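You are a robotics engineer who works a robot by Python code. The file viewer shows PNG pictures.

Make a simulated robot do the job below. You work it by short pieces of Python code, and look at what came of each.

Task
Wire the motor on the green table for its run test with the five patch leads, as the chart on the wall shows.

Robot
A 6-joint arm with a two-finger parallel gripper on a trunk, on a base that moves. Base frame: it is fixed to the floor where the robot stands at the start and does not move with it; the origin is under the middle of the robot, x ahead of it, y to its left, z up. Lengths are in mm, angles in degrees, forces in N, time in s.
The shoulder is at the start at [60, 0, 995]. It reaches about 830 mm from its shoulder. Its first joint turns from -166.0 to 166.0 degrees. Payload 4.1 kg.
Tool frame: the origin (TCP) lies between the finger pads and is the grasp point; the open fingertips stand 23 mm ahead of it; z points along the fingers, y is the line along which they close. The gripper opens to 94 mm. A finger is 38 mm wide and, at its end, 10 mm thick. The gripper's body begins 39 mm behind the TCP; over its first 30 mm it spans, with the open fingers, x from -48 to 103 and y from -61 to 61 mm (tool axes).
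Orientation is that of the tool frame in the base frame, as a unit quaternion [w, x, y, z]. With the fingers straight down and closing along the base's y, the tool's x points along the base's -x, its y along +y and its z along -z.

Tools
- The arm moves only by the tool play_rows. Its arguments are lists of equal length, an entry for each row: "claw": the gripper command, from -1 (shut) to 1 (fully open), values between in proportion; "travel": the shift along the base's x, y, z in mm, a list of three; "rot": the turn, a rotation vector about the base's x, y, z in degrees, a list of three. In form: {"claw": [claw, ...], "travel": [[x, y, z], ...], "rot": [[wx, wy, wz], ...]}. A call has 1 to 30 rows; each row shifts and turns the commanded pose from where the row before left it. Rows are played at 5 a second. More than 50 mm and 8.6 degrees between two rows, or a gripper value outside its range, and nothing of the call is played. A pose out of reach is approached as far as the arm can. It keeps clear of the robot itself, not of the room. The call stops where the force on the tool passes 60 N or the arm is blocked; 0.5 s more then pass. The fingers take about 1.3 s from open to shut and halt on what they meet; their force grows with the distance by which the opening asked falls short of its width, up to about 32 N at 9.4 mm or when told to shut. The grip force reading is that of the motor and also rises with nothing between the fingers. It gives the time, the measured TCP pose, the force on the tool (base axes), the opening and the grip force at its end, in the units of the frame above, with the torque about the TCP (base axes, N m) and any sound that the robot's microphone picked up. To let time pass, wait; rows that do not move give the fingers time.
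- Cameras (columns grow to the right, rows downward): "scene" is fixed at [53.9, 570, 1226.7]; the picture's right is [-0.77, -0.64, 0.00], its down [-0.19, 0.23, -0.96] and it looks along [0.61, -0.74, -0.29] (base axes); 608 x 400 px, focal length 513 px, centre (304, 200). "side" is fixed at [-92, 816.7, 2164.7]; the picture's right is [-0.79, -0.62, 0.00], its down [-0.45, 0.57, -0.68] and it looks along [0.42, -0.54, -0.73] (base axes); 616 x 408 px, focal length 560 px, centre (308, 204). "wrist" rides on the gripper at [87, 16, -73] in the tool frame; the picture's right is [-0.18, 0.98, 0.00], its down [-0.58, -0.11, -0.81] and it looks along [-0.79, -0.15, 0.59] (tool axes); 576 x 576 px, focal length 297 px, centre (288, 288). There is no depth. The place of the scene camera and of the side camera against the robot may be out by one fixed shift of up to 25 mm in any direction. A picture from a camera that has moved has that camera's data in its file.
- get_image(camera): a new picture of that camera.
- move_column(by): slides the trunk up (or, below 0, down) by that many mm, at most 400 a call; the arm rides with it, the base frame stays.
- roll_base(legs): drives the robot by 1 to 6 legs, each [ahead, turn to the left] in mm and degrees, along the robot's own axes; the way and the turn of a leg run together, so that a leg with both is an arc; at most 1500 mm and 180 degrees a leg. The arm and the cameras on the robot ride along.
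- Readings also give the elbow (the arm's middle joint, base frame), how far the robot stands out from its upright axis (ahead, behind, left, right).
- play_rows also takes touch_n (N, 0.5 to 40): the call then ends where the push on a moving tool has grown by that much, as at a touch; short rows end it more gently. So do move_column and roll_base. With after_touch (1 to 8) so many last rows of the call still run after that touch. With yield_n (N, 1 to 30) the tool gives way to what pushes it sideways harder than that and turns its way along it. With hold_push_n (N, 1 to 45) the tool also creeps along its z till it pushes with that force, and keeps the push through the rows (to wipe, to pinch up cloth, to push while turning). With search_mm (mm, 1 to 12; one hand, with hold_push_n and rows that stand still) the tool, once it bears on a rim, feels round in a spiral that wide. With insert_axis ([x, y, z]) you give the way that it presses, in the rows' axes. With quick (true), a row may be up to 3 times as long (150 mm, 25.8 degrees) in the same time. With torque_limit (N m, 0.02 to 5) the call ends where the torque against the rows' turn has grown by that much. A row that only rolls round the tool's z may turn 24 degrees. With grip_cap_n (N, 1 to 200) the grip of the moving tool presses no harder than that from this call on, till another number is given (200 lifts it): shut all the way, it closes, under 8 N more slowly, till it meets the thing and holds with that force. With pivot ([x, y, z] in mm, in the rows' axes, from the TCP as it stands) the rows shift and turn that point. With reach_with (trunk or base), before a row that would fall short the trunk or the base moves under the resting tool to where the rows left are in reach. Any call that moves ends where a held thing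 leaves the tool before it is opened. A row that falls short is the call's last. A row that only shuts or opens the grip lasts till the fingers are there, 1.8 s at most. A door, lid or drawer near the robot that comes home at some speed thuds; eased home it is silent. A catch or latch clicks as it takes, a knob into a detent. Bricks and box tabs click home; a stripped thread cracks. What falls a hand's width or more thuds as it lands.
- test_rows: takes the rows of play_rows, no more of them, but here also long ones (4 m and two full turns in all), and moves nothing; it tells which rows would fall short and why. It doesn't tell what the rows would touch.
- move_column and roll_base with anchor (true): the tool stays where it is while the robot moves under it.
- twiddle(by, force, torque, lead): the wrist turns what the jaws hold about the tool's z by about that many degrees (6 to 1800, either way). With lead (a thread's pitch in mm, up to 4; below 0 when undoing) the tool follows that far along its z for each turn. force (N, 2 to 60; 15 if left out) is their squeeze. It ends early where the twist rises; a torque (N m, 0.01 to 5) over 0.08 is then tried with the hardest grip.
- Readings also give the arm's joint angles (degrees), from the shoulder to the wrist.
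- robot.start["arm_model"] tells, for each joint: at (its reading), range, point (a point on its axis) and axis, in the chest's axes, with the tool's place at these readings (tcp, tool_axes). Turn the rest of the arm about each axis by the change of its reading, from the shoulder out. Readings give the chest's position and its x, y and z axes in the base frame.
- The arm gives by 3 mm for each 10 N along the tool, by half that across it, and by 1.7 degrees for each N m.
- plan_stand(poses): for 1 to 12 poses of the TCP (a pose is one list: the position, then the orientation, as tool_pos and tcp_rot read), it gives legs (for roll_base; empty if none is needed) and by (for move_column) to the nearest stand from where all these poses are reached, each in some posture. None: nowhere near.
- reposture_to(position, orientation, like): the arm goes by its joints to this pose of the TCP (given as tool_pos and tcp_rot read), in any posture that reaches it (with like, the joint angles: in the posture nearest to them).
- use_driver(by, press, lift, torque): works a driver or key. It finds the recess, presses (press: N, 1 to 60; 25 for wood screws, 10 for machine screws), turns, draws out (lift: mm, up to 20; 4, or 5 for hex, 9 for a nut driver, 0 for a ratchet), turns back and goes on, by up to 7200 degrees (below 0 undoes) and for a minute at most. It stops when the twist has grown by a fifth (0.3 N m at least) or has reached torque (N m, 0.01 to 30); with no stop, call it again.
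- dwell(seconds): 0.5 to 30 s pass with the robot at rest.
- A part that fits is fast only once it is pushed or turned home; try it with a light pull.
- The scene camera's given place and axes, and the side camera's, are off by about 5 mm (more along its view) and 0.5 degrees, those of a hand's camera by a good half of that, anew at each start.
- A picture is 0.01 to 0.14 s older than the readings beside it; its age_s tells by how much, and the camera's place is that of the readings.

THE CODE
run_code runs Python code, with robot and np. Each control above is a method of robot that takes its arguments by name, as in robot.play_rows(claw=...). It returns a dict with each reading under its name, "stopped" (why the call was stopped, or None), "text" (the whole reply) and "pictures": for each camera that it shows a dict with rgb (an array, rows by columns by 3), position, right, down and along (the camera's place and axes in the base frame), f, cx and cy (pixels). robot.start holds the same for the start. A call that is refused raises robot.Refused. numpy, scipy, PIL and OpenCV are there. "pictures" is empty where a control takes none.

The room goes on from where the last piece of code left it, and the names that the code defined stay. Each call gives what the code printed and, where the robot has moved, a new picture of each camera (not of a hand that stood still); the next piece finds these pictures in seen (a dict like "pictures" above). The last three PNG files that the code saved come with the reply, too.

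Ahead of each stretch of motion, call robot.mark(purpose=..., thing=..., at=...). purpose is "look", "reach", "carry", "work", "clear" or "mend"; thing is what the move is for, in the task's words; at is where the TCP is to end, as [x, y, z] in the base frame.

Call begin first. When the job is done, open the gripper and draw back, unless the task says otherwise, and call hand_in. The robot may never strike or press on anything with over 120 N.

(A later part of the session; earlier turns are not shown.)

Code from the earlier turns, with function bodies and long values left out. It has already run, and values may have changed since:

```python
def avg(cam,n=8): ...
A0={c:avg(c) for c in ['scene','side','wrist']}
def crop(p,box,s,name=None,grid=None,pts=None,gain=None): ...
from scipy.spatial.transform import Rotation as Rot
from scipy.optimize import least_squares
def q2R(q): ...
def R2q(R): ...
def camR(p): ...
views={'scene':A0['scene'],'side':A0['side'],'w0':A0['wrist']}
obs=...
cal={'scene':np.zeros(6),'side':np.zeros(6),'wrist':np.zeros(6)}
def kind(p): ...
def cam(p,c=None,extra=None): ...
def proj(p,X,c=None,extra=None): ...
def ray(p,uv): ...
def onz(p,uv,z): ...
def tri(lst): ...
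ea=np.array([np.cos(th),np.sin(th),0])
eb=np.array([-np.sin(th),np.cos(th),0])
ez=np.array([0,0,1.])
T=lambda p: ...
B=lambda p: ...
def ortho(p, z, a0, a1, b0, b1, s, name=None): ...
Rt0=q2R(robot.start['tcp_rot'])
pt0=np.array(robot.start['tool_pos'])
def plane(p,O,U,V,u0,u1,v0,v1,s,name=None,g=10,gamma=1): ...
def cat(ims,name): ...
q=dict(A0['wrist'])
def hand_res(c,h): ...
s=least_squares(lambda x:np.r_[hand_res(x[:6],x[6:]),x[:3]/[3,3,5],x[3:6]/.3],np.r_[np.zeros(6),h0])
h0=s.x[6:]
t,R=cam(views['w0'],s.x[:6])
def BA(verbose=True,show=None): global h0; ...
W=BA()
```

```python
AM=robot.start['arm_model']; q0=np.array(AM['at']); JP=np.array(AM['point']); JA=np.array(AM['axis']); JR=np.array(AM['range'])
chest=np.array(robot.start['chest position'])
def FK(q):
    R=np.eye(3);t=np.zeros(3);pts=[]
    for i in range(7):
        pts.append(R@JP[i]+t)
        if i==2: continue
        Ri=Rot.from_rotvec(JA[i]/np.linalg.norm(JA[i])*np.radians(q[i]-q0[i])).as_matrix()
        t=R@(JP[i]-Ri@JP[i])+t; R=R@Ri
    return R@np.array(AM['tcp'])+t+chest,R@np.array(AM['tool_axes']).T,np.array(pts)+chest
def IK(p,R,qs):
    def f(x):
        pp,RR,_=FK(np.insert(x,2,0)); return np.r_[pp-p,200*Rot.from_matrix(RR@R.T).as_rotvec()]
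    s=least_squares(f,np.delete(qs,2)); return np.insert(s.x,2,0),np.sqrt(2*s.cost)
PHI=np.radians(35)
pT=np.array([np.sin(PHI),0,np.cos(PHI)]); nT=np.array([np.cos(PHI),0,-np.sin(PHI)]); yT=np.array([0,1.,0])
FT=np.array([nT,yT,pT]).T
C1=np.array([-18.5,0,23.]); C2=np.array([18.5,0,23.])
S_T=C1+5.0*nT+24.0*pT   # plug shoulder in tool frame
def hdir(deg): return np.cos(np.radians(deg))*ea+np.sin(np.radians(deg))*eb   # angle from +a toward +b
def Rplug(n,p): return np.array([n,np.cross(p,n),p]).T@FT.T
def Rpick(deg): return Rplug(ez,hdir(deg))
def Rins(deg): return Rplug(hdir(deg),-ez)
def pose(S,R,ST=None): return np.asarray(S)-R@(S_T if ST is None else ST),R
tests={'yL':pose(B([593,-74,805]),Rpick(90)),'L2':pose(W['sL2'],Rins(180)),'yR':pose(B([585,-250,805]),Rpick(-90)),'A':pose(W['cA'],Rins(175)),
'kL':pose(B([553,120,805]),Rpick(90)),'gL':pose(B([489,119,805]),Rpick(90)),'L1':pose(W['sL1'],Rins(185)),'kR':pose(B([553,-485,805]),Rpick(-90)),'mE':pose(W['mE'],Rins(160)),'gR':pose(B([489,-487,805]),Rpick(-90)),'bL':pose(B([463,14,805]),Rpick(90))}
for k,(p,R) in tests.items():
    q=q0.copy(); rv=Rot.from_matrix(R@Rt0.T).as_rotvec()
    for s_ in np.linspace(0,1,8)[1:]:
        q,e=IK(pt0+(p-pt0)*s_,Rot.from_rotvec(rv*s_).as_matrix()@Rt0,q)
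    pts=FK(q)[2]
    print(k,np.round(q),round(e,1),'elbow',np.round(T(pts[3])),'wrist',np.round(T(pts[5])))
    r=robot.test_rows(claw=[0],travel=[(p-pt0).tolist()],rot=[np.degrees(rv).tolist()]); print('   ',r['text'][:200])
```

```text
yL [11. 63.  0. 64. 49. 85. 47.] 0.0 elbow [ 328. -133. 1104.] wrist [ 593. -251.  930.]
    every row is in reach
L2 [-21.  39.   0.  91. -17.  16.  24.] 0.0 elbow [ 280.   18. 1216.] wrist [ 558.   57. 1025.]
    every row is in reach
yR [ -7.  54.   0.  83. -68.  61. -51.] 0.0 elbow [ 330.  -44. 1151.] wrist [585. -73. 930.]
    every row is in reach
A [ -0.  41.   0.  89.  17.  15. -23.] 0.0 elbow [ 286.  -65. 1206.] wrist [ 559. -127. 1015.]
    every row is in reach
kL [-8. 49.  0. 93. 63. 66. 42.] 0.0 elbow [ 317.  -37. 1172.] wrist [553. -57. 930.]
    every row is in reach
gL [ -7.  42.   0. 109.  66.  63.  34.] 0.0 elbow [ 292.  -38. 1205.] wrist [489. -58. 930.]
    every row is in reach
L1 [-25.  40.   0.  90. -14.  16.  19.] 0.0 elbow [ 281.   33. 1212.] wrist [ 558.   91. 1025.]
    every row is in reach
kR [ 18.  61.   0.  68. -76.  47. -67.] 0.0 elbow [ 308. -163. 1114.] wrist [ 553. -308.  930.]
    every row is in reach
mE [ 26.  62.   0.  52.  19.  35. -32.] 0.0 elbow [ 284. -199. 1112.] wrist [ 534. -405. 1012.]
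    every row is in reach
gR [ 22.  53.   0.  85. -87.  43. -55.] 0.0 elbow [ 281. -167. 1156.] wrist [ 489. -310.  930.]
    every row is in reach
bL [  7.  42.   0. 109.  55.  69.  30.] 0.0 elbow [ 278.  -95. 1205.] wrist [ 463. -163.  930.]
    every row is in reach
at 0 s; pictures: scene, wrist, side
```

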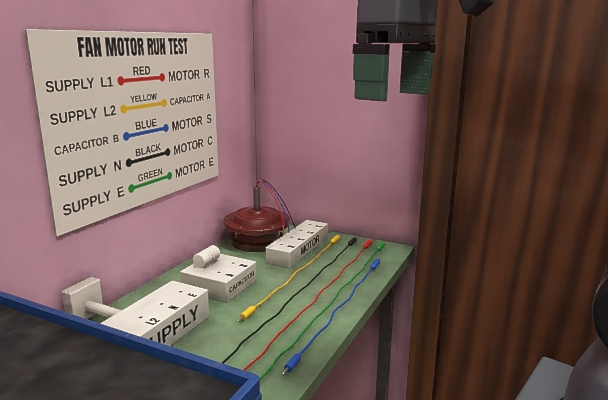

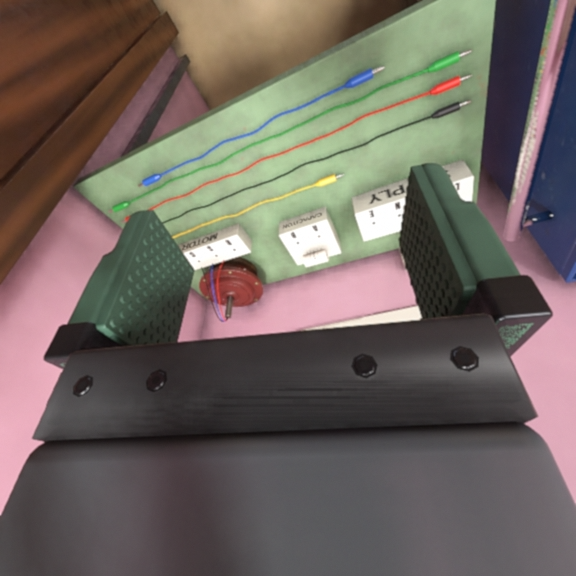

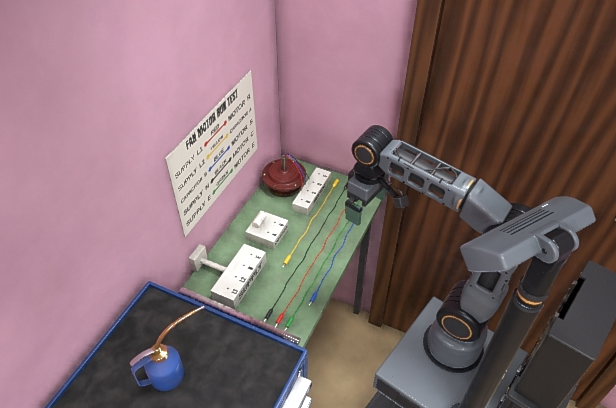

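```python
from scipy.interpolate import PchipInterpolator
from scipy.spatial.transform import RotationSpline
ST=dict(p=pt0.copy(),R=Rt0.copy(),claw=1.0,q=q0.copy(),last=None)
claw_of=lambda mm: float(np.clip(mm/47-1,-1,1))
def upd(r,show=True):
    ST['mp']=np.array(r['tool_pos']);ST['mR']=q2R(r['tcp_rot']);ST['q']=np.array(r['joint angles']);ST['last']=r
    if r['stopped']: ST['p']=ST['mp'].copy();ST['R']=ST['mR'].copy()
    if show: print('t',r['time'],'stop:',r['stopped'],'| tcp(T)',T(ST['mp']),'err',T(ST['mp']-ST['p']),np.degrees(Rot.from_matrix(ST['mR']@ST['R'].T).as_rotvec()),'F(T)',T(r['wrist_force']),'open',r['opening'],'grip',r['finger_force'],'q',np.round(ST['q']),[ (k,r[k]) for k in r if 'sound' in k or 'heard' in k])
def plan(wps,vmax=38,wmax=7.5,ease=True,ref=None):
    # wps: list of (tcp, R); smooth path through them for the tool point ref
    ref=np.zeros(3) if ref is None else ref
    Ps=[ST['p']]+[w[0] for w in wps];Rs=[ST['R']]+[w[1] for w in wps]
    Q=np.array([p+R@ref for p,R in zip(Ps,Rs)])
    L=[max(np.linalg.norm(Q[i+1]-Q[i])/vmax,np.degrees(Rot.from_matrix(Rs[i+1]@Rs[i].T).magnitude())/wmax,1e-3) for i in range(len(wps))]
    s=np.r_[0,np.cumsum(L)]
    fq=PchipInterpolator(s,T(Q))
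    def fR(x):
        i=min(np.searchsorted(s,x,side='right')-1,len(L)-1); f=(x-s[i])/L[i]
        return Rot.from_rotvec(f*Rot.from_matrix(Rs[i+1]@Rs[i].T).as_rotvec()).as_matrix()@Rs[i]
    xs=np.linspace(0,s[-1],600); RR=[fR(x) for x in xs]; PP=np.array([B(fq(x))-R@ref for x,R in zip(xs,RR)])
    c=np.r_[0,np.cumsum([max(np.linalg.norm(PP[i+1]-PP[i])/vmax,np.degrees(Rot.from_matrix(RR[i+1]@RR[i].T).magnitude())/wmax,1e-9) for i in range(599)])]
    n=int(np.ceil(c[-1]+(1.3 if ease else 0))); v=np.ones(n)
    if ease and n>=3: v[0]=.55;v[-1]=.35;v[-2]=min(v[-2],.8)
    out=[]
    for x in np.interp(np.cumsum(v)/v.sum()*c[-1],c,xs):
        R=fR(x); out.append((B(fq(x))-R@ref,R))
    return out
def rows(path):
    p,R=ST['p'],ST['R'];tr=[];ro=[]
    for pp,RR in path:
        tr.append((pp-p).tolist());ro.append(np.degrees(Rot.from_matrix(RR@R.T).as_rotvec()).tolist());p,R=pp,RR
    return tr,ro
def check(path):
    q=ST['q'].copy();mx=np.zeros(7);m5=999
    for p,R in path:
        qn,e=IK(p,R,q);mx=np.maximum(mx,abs(qn-q));q=qn;m5=min(m5,abs(q[5]))
    print(len(path),'rows; max dq',np.round(mx),'min|q5|',round(m5),'end',np.round(q))
def play(path,claw=None,show=True,**kw):
    n=len(path)
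    if claw is None: claw=ST['claw']
    cl=[float(claw)]*n if np.isscalar(claw) else [float(c) for c in claw]
    for i in range(0,n,30):
        tr,ro=rows(path[i:i+30])
        r=robot.play_rows(claw=cl[i:i+30],travel=tr,rot=ro,**kw)
        ST['p'],ST['R']=path[i:i+30][-1][0].copy(),path[i:i+30][-1][1].copy();ST['claw']=cl[i:i+30][-1]
        upd(r,show)
        if r['stopped']: break
    return r
def mark(purpose,thing,p): robot.mark(purpose=purpose,thing=thing,at=[round(float(x),1) for x in p])
Rg=Rpick(86); pg,_=pose(B([593,-74,805]),Rg)
path=plan([(pg+55*ez,Rg)]); check(path)
mark('reach','yellow patch lead, first plug',pg)
r=play(path,claw_of(28)); print(r['text'])
views['w1']=avg('wrist',6); crop(views['w1'],(0,0,576,400),3,'a.png',grid=20,pts=[proj(views['w1'],W[n]) for n in W])
```

```text
15 rows; max dq [2. 5. 0. 4. 4. 1. 4.] min|q5| 85 end [11. 55.  0. 70. 50. 85. 51.]
t 3.4 stop: None | tcp(T) [ 591.47 -107.28  884.  ] err [ 0.72 -1.13  0.65] [-0.1  0.1  0.4] F(T) [-0.31 -0.44  0.1 ] open 27.7 grip 0.0 q [12. 55.  0. 69. 50. 85. 51.] []
time: 3.4
tool_pos: [600.5, 27.4, 884.0]
tcp_rot: [-0.352, 0.575, 0.676, 0.298]
wrist_force: [-0.2, -0.5, 0.1]
wrist_torque: [-0.01, -0.03, 0.0]
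opening: 27.7
finger_force: 0.0
joint angles: [11.5, 54.8, 0.0, 69.3, 50.2, 85.3, 51.1]
elbow: [330.5, -56.1, 1145.8]
joints allow a turn about the tool's z of: [120.0, -220.0]
trunk travel left (down, up): [-425.0, 165.0]
robot x, y, heading: [2.1, -2.6, -0.0]
stands out: [680.0, 255.0, 271.0, 268.0]
chest position: [-0.3, -0.7, 995.9]
chest axes: [[1.0, 0.0, -0.0001], [0.0, 1.0, 0.0], [0.0001, 0.0, 1.0]]
at 3 s; pictures: scene, wrist, side, a.png
```

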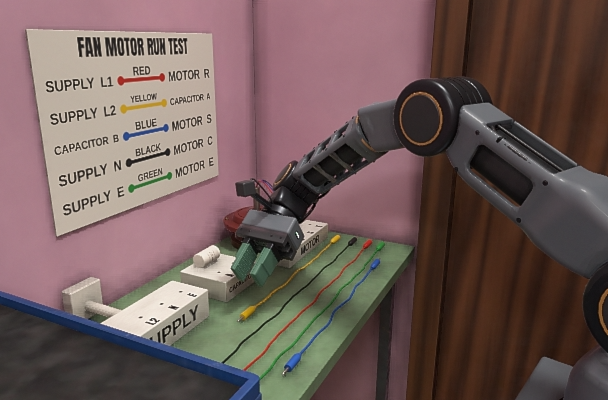

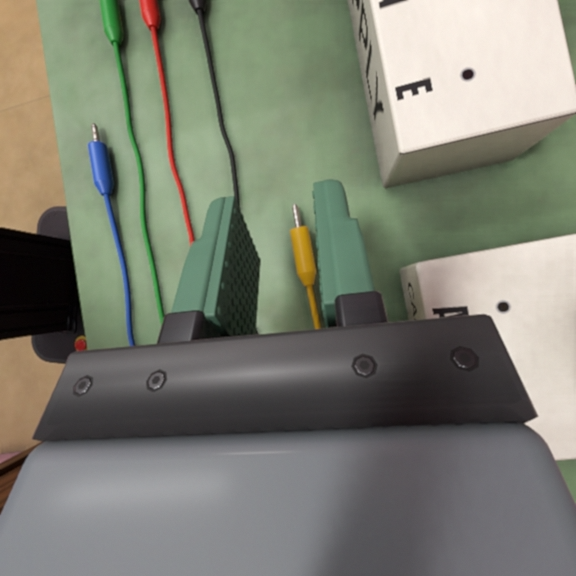

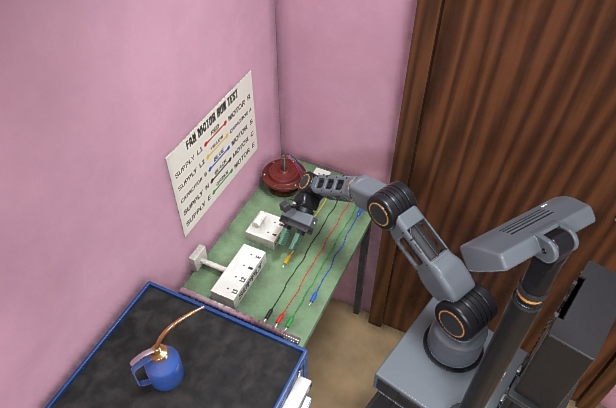

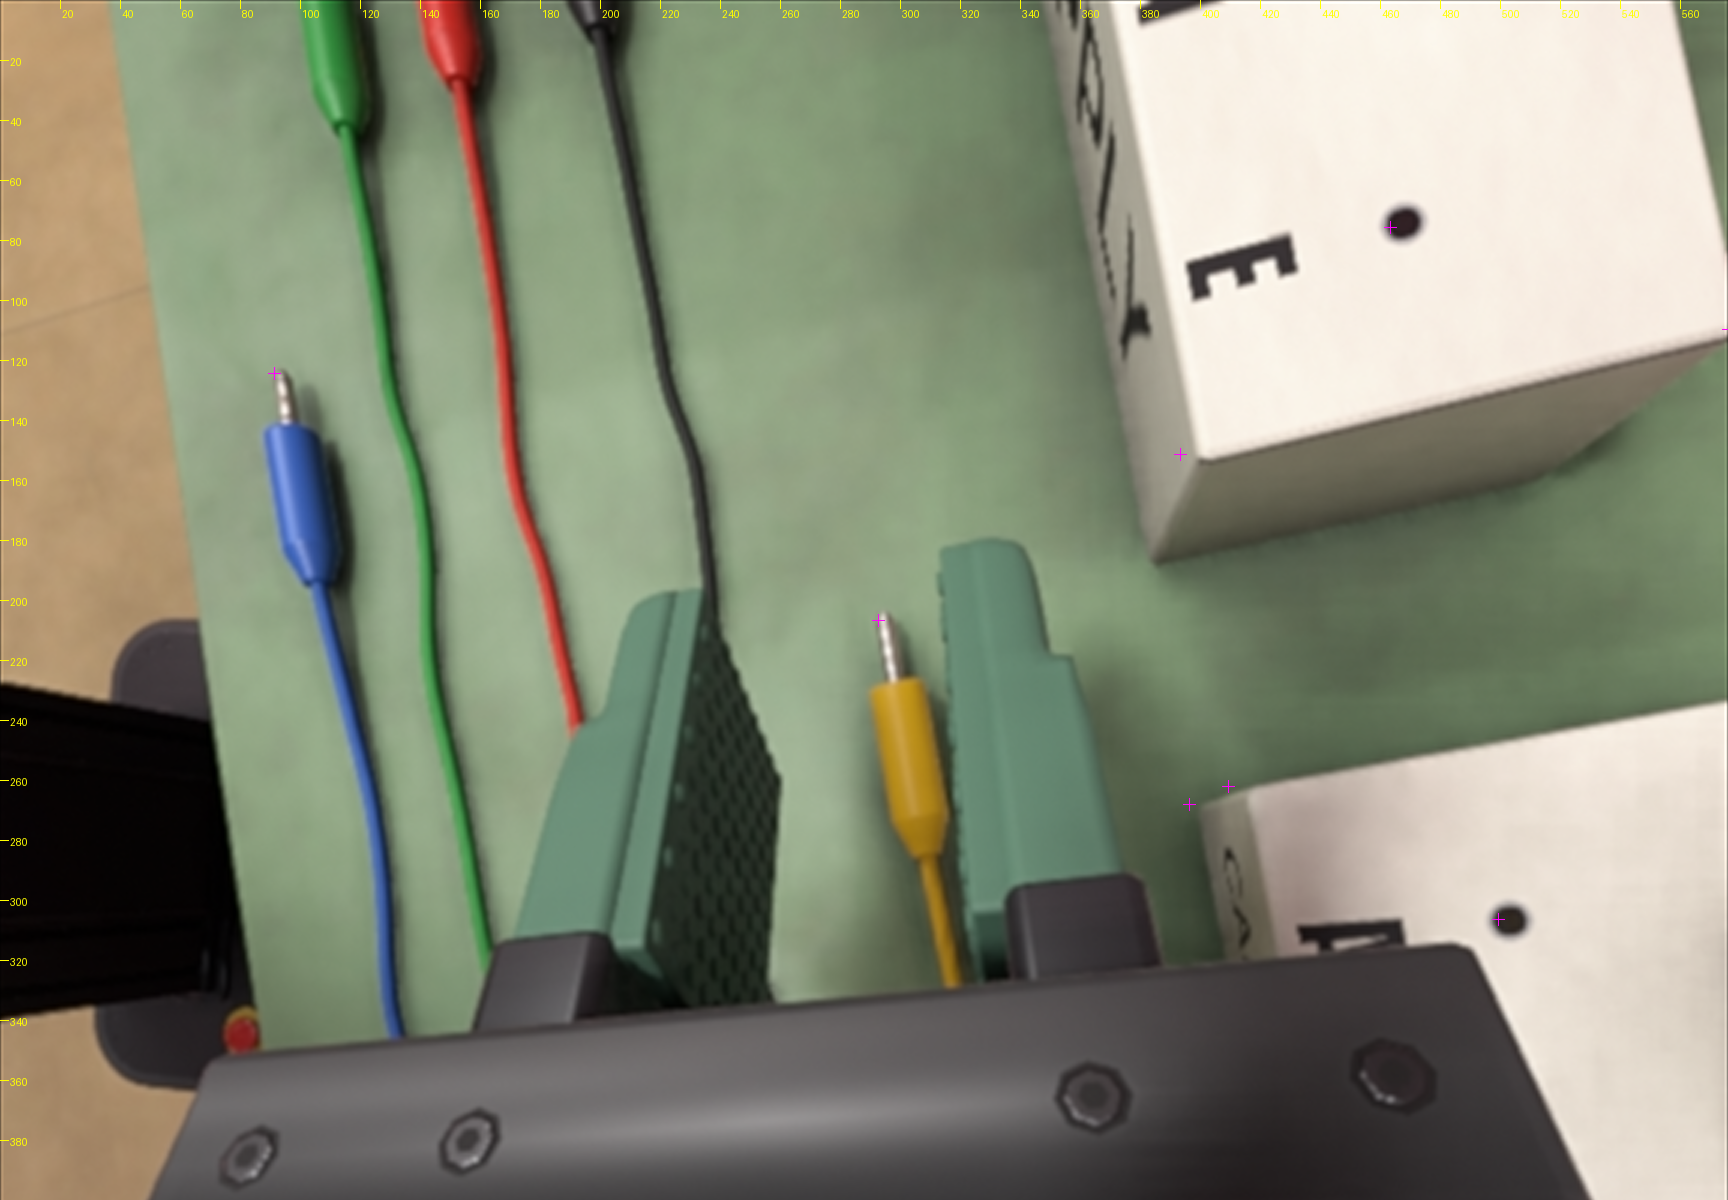

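```python
obs['w1']=dict(sE=(467.7,74.2),cA=(503.2,306.5),yLt=(294.6,204.2),bLt=(93.5,123.3),s_nr=(399.5,153.8),c_nl=(415.3,263.7),c_b=(400,267.3),s_b=(385.5,187.3))
obs['scene']['s_b']=(208.8,316.3);obs['w0']['s_b']=(352.2,198)
W=BA(); W['sL1']=onz(views['side'],obs['side']['sL1'],W['sL2'][2])
ortho(views['w1'],W['yLt'][2],560,630,-140,-40,12,'a.png')
```

```text
15.0 233 {'scene': array([-5.09,  4.37,  7.3 , -0.15,  0.43, -0.03]), 'side': array([-7.85,  9.69,  7.55,  0.12, -0.11, -0.07]), 'wrist': array([ 2.83, -0.27,  7.26, -0.06, -0.02,  0.19])} [0.29 0.62 1.23 0.13 0.12 0.08]
bLt [464.09  28.9  804.21] [0.69 0.75 1.2 ] [0.3, 0.3, 0.2, 0.4]
cA [ 685.   -138.44  836.94] [0.91 0.7  1.47] [0.2, 0.1, 0.1, 0.1]
cB [ 685.14 -183.44  836.97] [1.07 0.79 1.47] [0.2, 0.1, 0.1]
c_b [ 651.12 -110.34  799.02] [0.75 0.76 1.65] [0.4, 0.7, 0.1, 0.3]
c_fl [ 749.94 -110.28  836.93] [1.55 1.19 1.48] [0.2, 0.1, 0.2]
c_nl [ 650.14 -111.21  836.88] [0.69 0.72 1.47] [0.6, 0.2, 0.4, 0.2]
c_nr [ 649.91 -209.51  836.92] [1.41 1.23 1.48] [0.5, 0.1, 0.7]
mC [ 653.54 -358.74  833.26] [1.71 1.42 1.9 ] [0.2, 0.0, 0.2]
mE [ 653.15 -448.81  833.28] [1.87 1.52 1.91] [0.1, 0.2]
mR [ 653.5  -313.73  833.27] [1.68 1.39 1.9 ] [0.0, 0.0, 0.1]
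mS [ 653.24 -403.76  833.29] [1.74 1.47 1.9 ] [0.3, 0.3, 0.2]
m_b [ 619.45 -285.98  799.01] [1.58 1.5  1.67] [0.3, 0.1, 0.2]
m_fl [ 674.27 -284.71  833.27] [1.95 1.59 1.9 ] [0.2, 0.2, 0.3]
m_fr [ 674.74 -474.75  833.27] [2.59 2.63 1.91] [0.2, 0.2]
m_nl [ 618.02 -284.03  833.27] [1.78 1.55 1.9 ] [0.2, 0.2, 0.2]
m_nr [ 618.73 -473.42  833.28] [2.48 2.65 1.91] [0.3, 0.3]
sE [684.3  -32.59 847.51] [0.66 0.85 1.2 ] [0.1, 0.2, 0.3, 0.4]
sL2 [684.6   57.21 847.46] [1.01 0.9  1.23] [0.1, 0.1]
sN [684.39  12.27 847.49] [0.84 0.85 1.23] [0.1, 0.1, 0.1]
s_b [651.9  -59.34 797.92] [0.69 0.83 1.54] [0.2, 0.5, 0.1]
s_fr [724.45 -59.84 847.43] [1.32 1.14 1.23] [0.4, 0.0, 0.3]
s_nr [649.63 -60.31 847.35] [0.61 0.77 1.23] [0.8, 0.3, 0.8, 0.3]
yLt [594.51 -59.44 804.26] [0.58 0.75 1.21] [0.4, 0.4, 0.8, 0.5]
at 3 s; pictures: a.png
```

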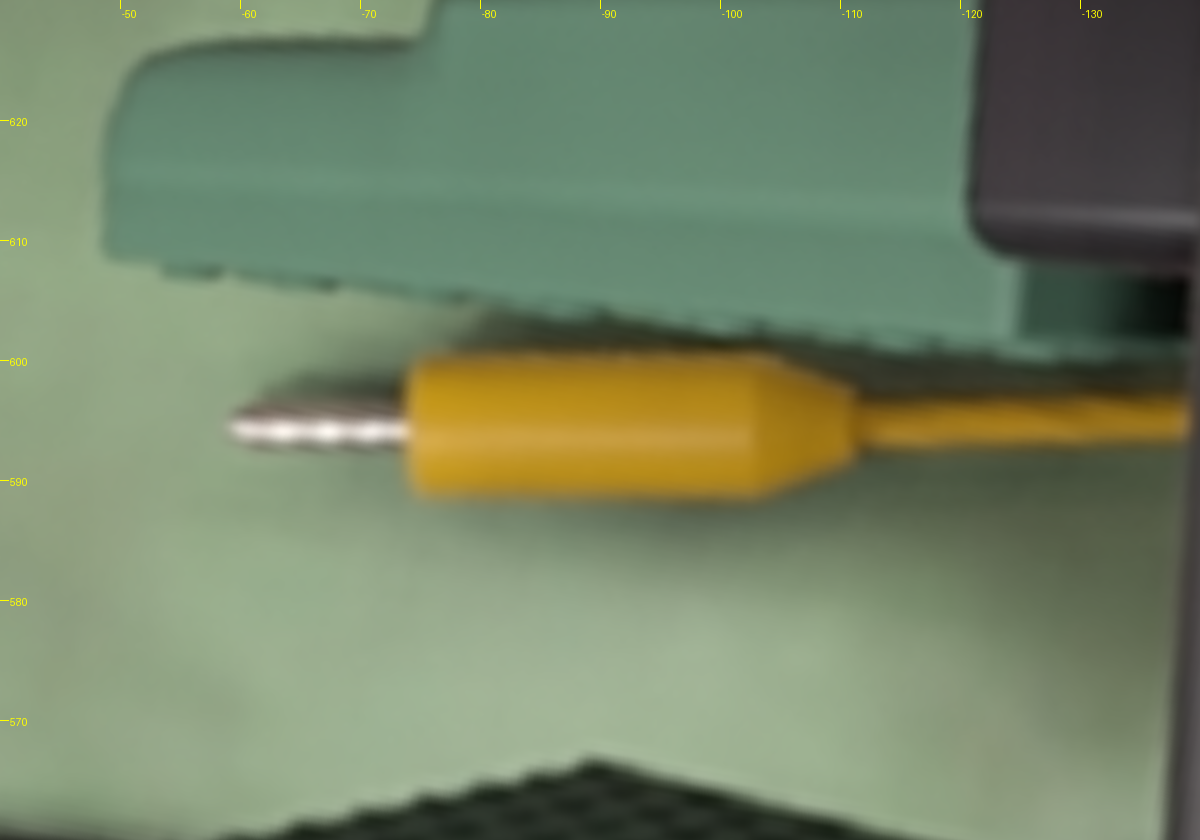

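```python
S_T=C1+5.2*nT+23.7*pT
ZT=798.3
Rg=Rpick(87); pg,_=pose(B([594.5,-74.3,ZT+6]),Rg)
off=ST['mp']-ST['p']
mark('reach','yellow patch lead, first plug',pg)
r=play(plan([(pg-off+6*ez,Rg)],vmax=22),claw_of(24))
off=ST['mp']-ST['p']
r=play([(pg-off+k*ez,Rg) for k in (4,2.5,1.5,.5,-.5,-1.5,-2.5,-3.5)],touch_n=3)
print(r['text']); print('C1',T(ST['mp']+ST['mR']@C1))
views['w2']=avg('wrist',6); crop(views['w2'],(150,100,450,350),5,'a.png',grid=20,pts=[proj(views['w2'],ST['mp']+ST['mR']@(S_T+k*pT)) for k in(0,15,-30)])
```

```text
t 4.8 stop: None | tcp(T) [ 592.66 -104.78  832.5 ] err [ 0.56  0.28 -0.29] [0.04 0.17 0.16] F(T) [-0.43 -0.11  0.3 ] open 23.5 grip 0.0 q [11. 61.  0. 67. 50. 83. 48.] []
t 6.7 stop: stopped in row 7: the force on the tool changed by as much as was asked; the commanded pose now lies on the row's line, as far along as the tool got | tcp(T) [ 593.   -105.99  828.7 ] err [0. 0. 0.] [0. 0. 0.] F(T) [-1.31  0.1   0.3 ] open 23.5 grip 0.0 q [11. 62.  0. 67. 50. 83. 47.] []
time: 6.7
tool_pos: [601.7, 29.0, 828.7]
tcp_rot: [-0.354, 0.57, 0.679, 0.296]
wrist_force: [-1.3, -0.2, 0.3]
wrist_torque: [0.01, 0.05, -0.02]
opening: 23.5
finger_force: 0.0
joint angles: [11.4, 61.5, 0.0, 67.1, 50.2, 82.9, 47.3]
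elbow: [344.8, -57.1, 1110.4]
joints allow a turn about the tool's z of: [120.0, -220.0]
trunk travel left (down, up): [-425.0, 165.0]
robot x, y, heading: [2.1, -2.6, -0.0]
stands out: [683.0, 255.0, 271.0, 268.0]
chest position: [-0.4, -0.7, 995.8]
chest axes: [[1.0, 0.0, 0.0], [0.0, 1.0, 0.0], [0.0, 0.0, 1.0]]
stopped in row 7: the force on the tool changed by as much as was asked; the commanded pose now lies on the row's line, as far along as the tool got
C1 [593.37 -97.77 800.35]
at 7 s; pictures: scene, wrist, side, a.png
```

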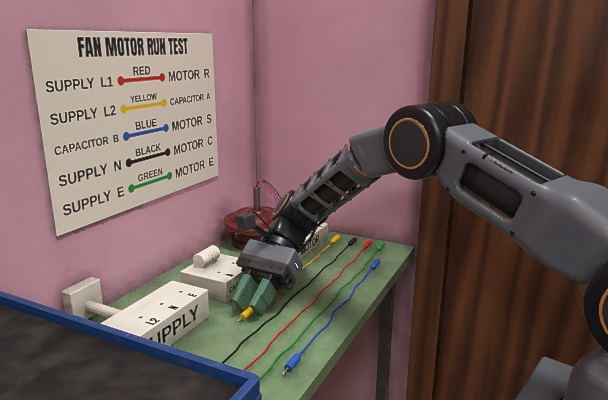

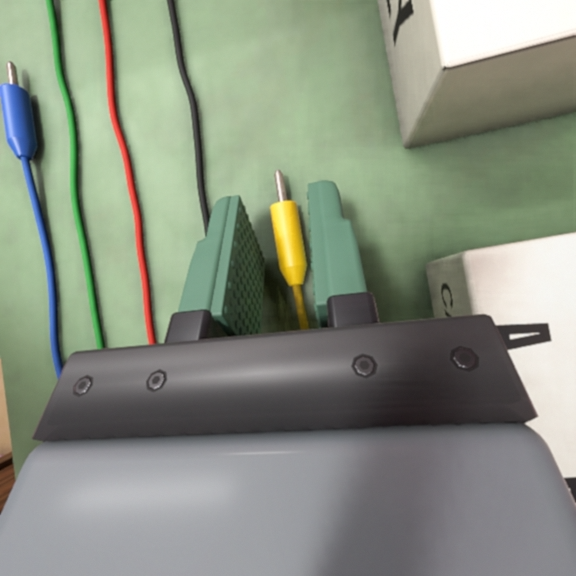

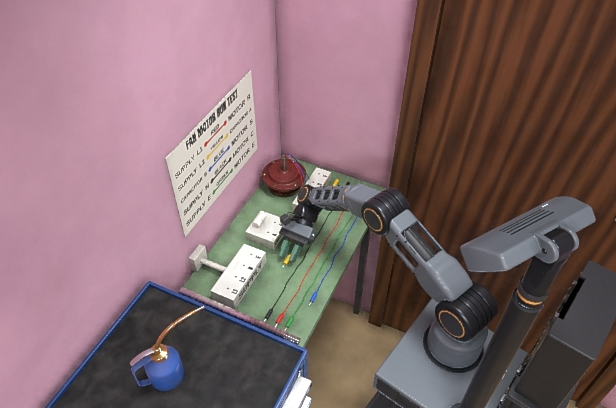

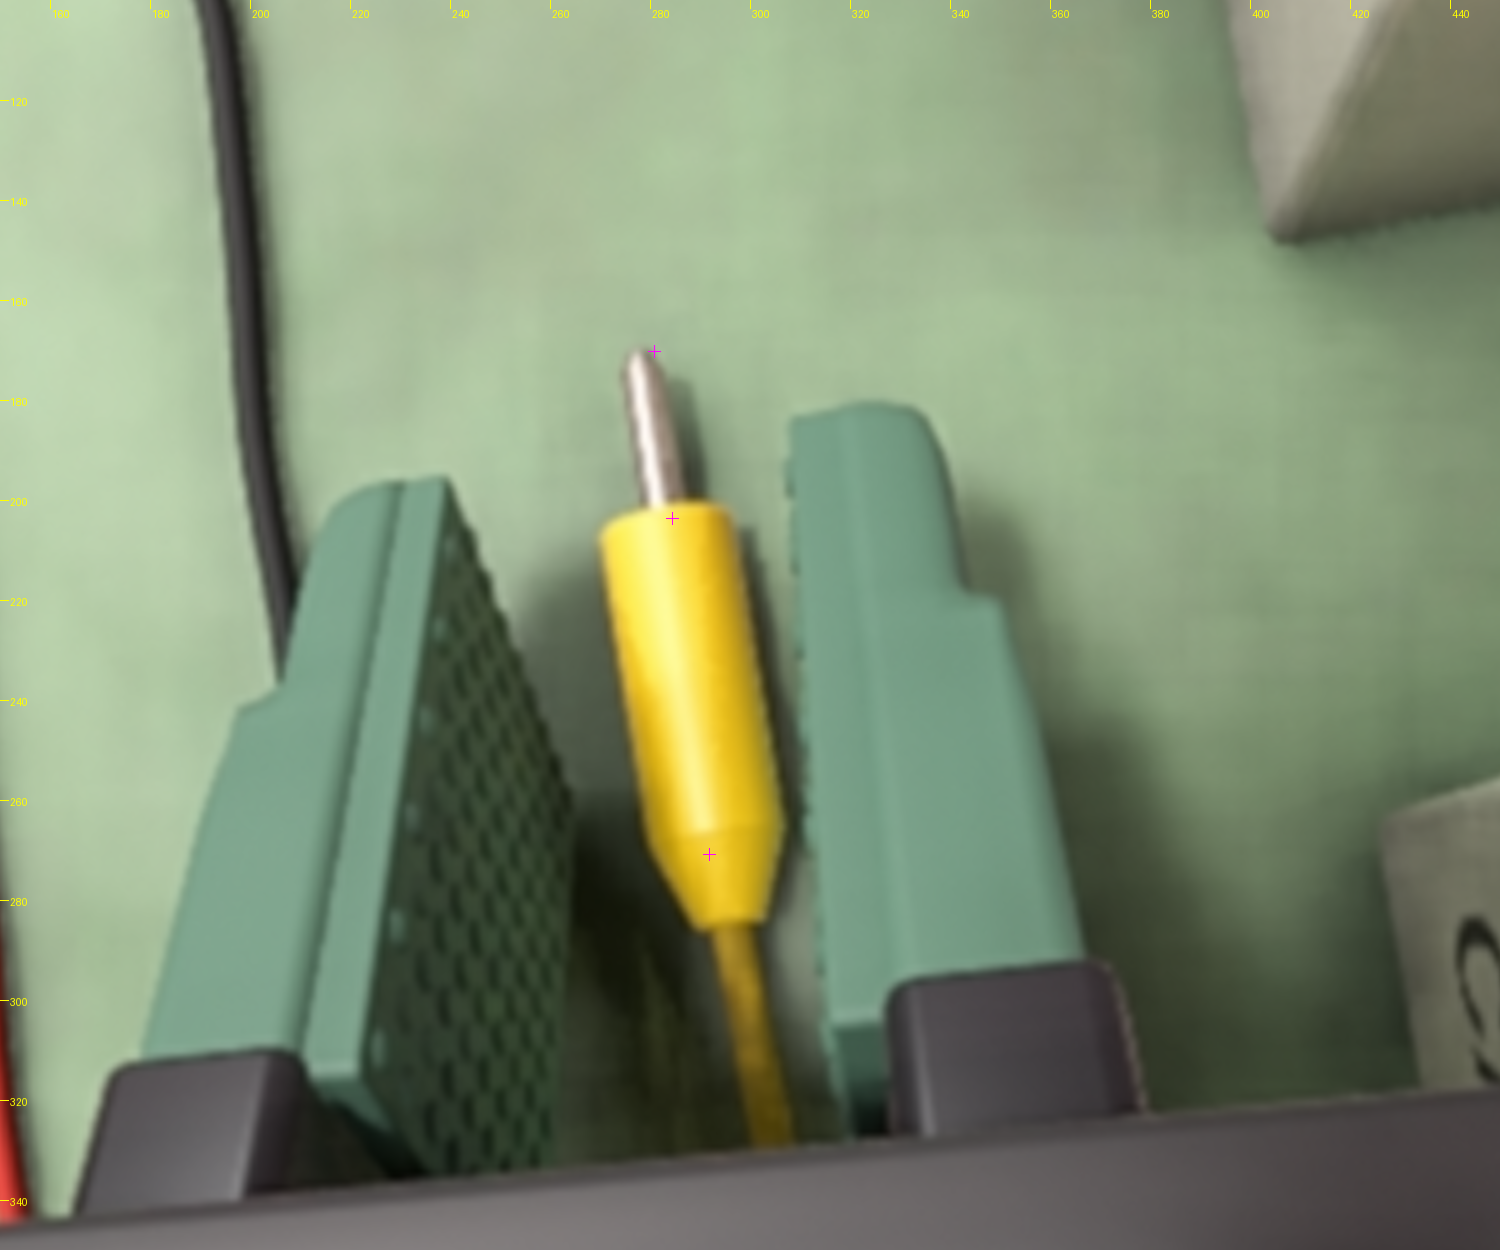

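```python
mark('reach','yellow patch lead, first plug',ST['p'])
r=play([(ST['p'].copy(),ST['R'].copy())],-1)
views['g1']=avg('wrist',6)
ims=[crop(views['w2'],b,12,grid=5) for b in [(0,50,30,95),(425,50,460,95),(450,235,480,280)]]
cat(ims,'b.png')
crop(views['g1'],(220,150,350,300),8,'a.png',grid=10,pts=[proj(views['g1'],ST['mp']+ST['mR']@(S_T+k*pT)) for k in(0,15,-30)])
```

```text
t 7.5 stop: None | tcp(T) [ 593.1  -106.01  828.7 ] err [ 0.1  -0.02  0.  ] [0. 0. 0.] F(T) [ 0.39 -0.09  1.3 ] open 10.7 grip 32.3 q [11. 62.  0. 67. 50. 83. 47.] []
at 7 s; pictures: scene, wrist, side, b.png, a.png
```

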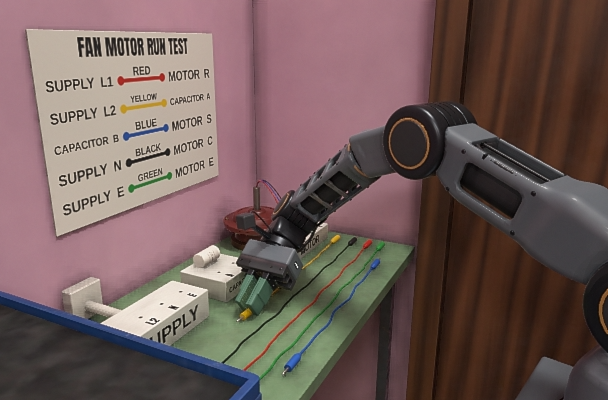

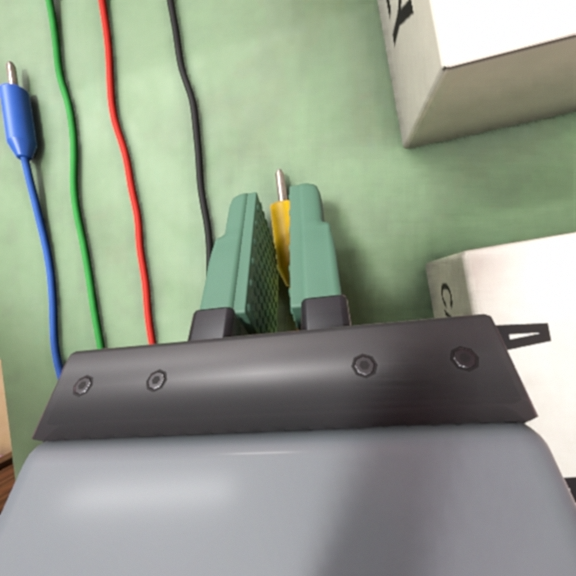

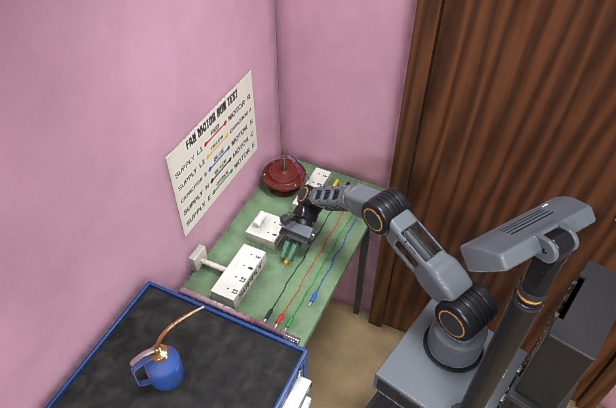

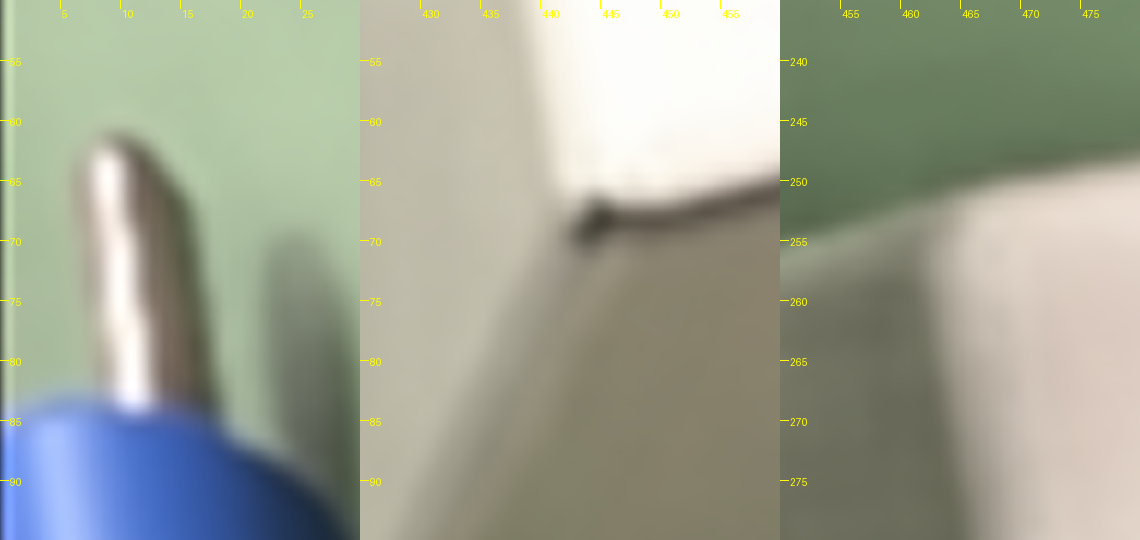

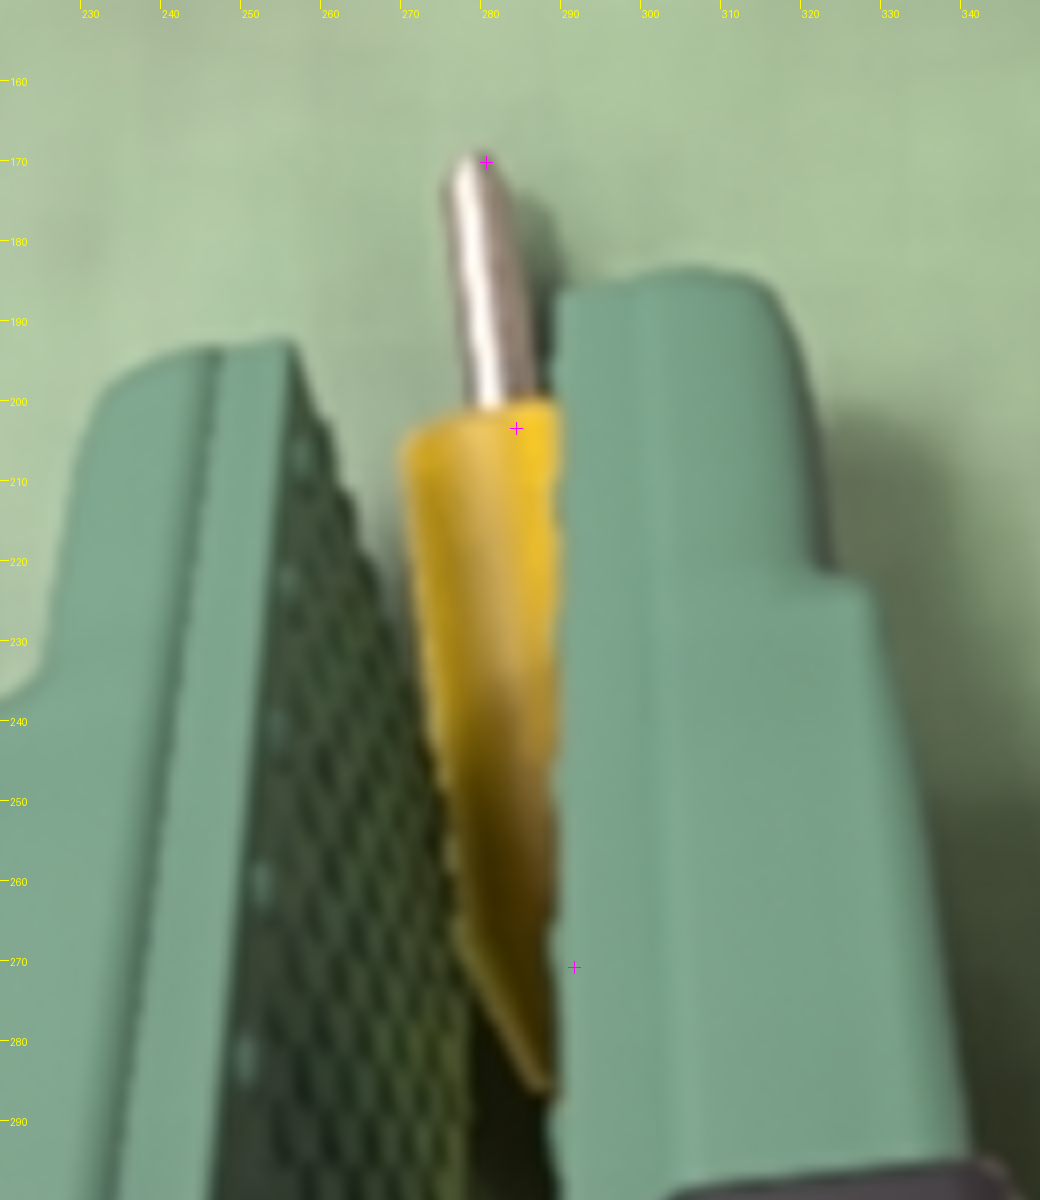

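```python
obs['w2']=dict(yLt=(277.7,169.8),bLt=(9.7,61.7),s_nr=(442,68),s_b=(405,148),c_nl=(463.3,251.7),c_b=(426.3,263.7))
W=BA(show=['sL2','cA','yLt','sE','s_b']); W['sL1']=onz(views['side'],obs['side']['sL1'],W['sL2'][2])
ZT=799.6
def boxpts(x,y,z,n=(3,3,3)): return np.array(np.meshgrid(np.linspace(*x,n[0]),np.linspace(*y,n[1]),np.linspace(*z,n[2]))).reshape(3,-1).T
ang=np.linspace(0,2*np.pi,12,endpoint=False)
HP={'finger':boxpts((-19,19),(-22,22),(-38,23),(3,3,4)),'body':boxpts((-28,28),(-49,49),(-100,-39),(3,5,4)),'cam':boxpts((72,112),(-3,36),(-100,-56)),
 'flange':np.array([[48*np.cos(a),48*np.sin(a),z] for a in ang for z in(-95,-125,-177,-215)])}
OB={'table':((420,825),(-512,157),(0,ZT)),'supply':((649,725),(-60,130),(0,848)),'cap':((650,750),(-210,-110),(0,837)),'can':((712,745),(-187,-133),(0,862)),'mbox':((618,675),(-474,-284),(0,834)),
'motor':((678,826),(-457,-308),(0,935)),'rwall':((-500,900),(-600,-516),(0,3000)),'door':((-500,412),(-600,-475),(0,3000)),'back':((830,900),(-600,600),(0,3000)),'handle':((370,790),(170,235),(870,910)),'cart':((365,830),(228,900),(0,965))}
def clear(path,lim=25):
    best={}
    for p,R in path:
        for h,pts in HP.items():
            X=T(p+pts@R.T)
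            for o,b in OB.items():
                b=np.array(b); d=np.linalg.norm(np.maximum(0,np.maximum(b[:,0]-X,X-b[:,1])),axis=1).min()
                if d<best.get((h,o),lim): best[(h,o)]=round(d,1)
    print({k:float(v) for k,v in best.items()})
def slerp(R0,R1,f): return Rot.from_rotvec(f*Rot.from_matrix(R1@R0.T).as_rotvec()).as_matrix()@R0
def tipT(p,uv,h):
    # pin tip in tool frame: on the ray, h above the finger corner along nT
    Rm,pm=ST['mR'],ST['mp']; t,d=ray(p,uv); t=(t-pm)@Rm; d=d@Rm
    return t+d*((C1@nT+h)-t@nT)/(d@nT)
hh=W['yLt'][2]-(ST['mp']+ST['mR']@C1)[2]; tip=tipT(views['g1'],(279,169.3),hh); print(hh,tip,(tip-C1)@FT)
Ri=Rins(180); R0=ST['R'].copy()
S0=ST['p']+R0@S_T
wps=[pose(S0+B([-3,8,25]),R0),pose(B([578,10,865]),slerp(R0,Ri,.3)),pose(B([585,95,885]),slerp(R0,Ri,.7)),pose(W['sL2']+B([-20,8,38]),slerp(R0,Ri,.96)),pose(W['sL2']+27*ez,Ri)]
path=plan(wps,vmax=25,wmax=7,ref=S_T); check(path); clear(path)
```

```text
23.0 251 {'scene': array([-4.49,  4.26,  7.14, -0.13,  0.47, -0.07]), 'side': array([-7.14,  9.28,  6.76,  0.11, -0.09, -0.07]), 'wrist': array([ 2.85, -0.05,  7.32, -0.01, -0.03,  0.19])} [0.28 0.59 1.2  0.12 0.11 0.08]
cA [ 684.28 -138.09  837.56] [0.79 0.65 1.37] [0.2, 0.2, 0.2, 1.1]
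sE [683.75 -32.5  847.86] [0.56 0.78 1.13] [0.1, 0.2, 0.4, 1.2]
sL2 [684.05  57.24 847.81] [0.94 0.84 1.15] [0.1, 0.1]
s_b [650.85 -59.06 798.37] [0.52 0.77 1.4 ] [0.1, 0.6, 1.7, 1.7]
yLt [594.14 -59.   804.91] [0.41 0.65 1.1 ] [0.5, 0.5, 1.0, 1.0, 1.5]
4.554258174024653 [ 7.86 -0.88 52.71] [ 4.55 -0.88 39.45]
20 rows; max dq [3. 4. 0. 4. 5. 4. 4.] min|q5| 19 end [-21.  37.   0.  90. -14.  19.  20.]
{('finger', 'table'): 13.6, ('body', 'cap'): 12.6}
at 7 s; pictures: none, as the robot has not moved
```

```python
mark('carry','yellow patch lead to SUPPLY L2',pose(W['sL2'],Ri)[0])
r=play(path,-1)
views['w3']=avg('wrist',6); v=views['w3']
crop(v,(130,40,430,300),5,'a.png',grid=10,pts=[proj(v,W[n]) for n in('sL1','sL2','sN')]+[proj(v,ST['mp']+ST['mR']@tip)])
sc=avg('scene',4); crop(sc,(60,200,400,380),5,'b.png',grid=20)
```

```text
t 11.8 stop: None | tcp(T) [660.85  55.96 907.9 ] err [-0.06 -1.29  1.16] [ 0.17  0.37 -0.19] F(T) [ 0.27 -0.16 -0.2 ] open 10.7 grip 32.2 q [-21.  36.   0.  90. -13.  19.  19.] []
at 12 s; pictures: scene, wrist, side, a.png, b.png
```

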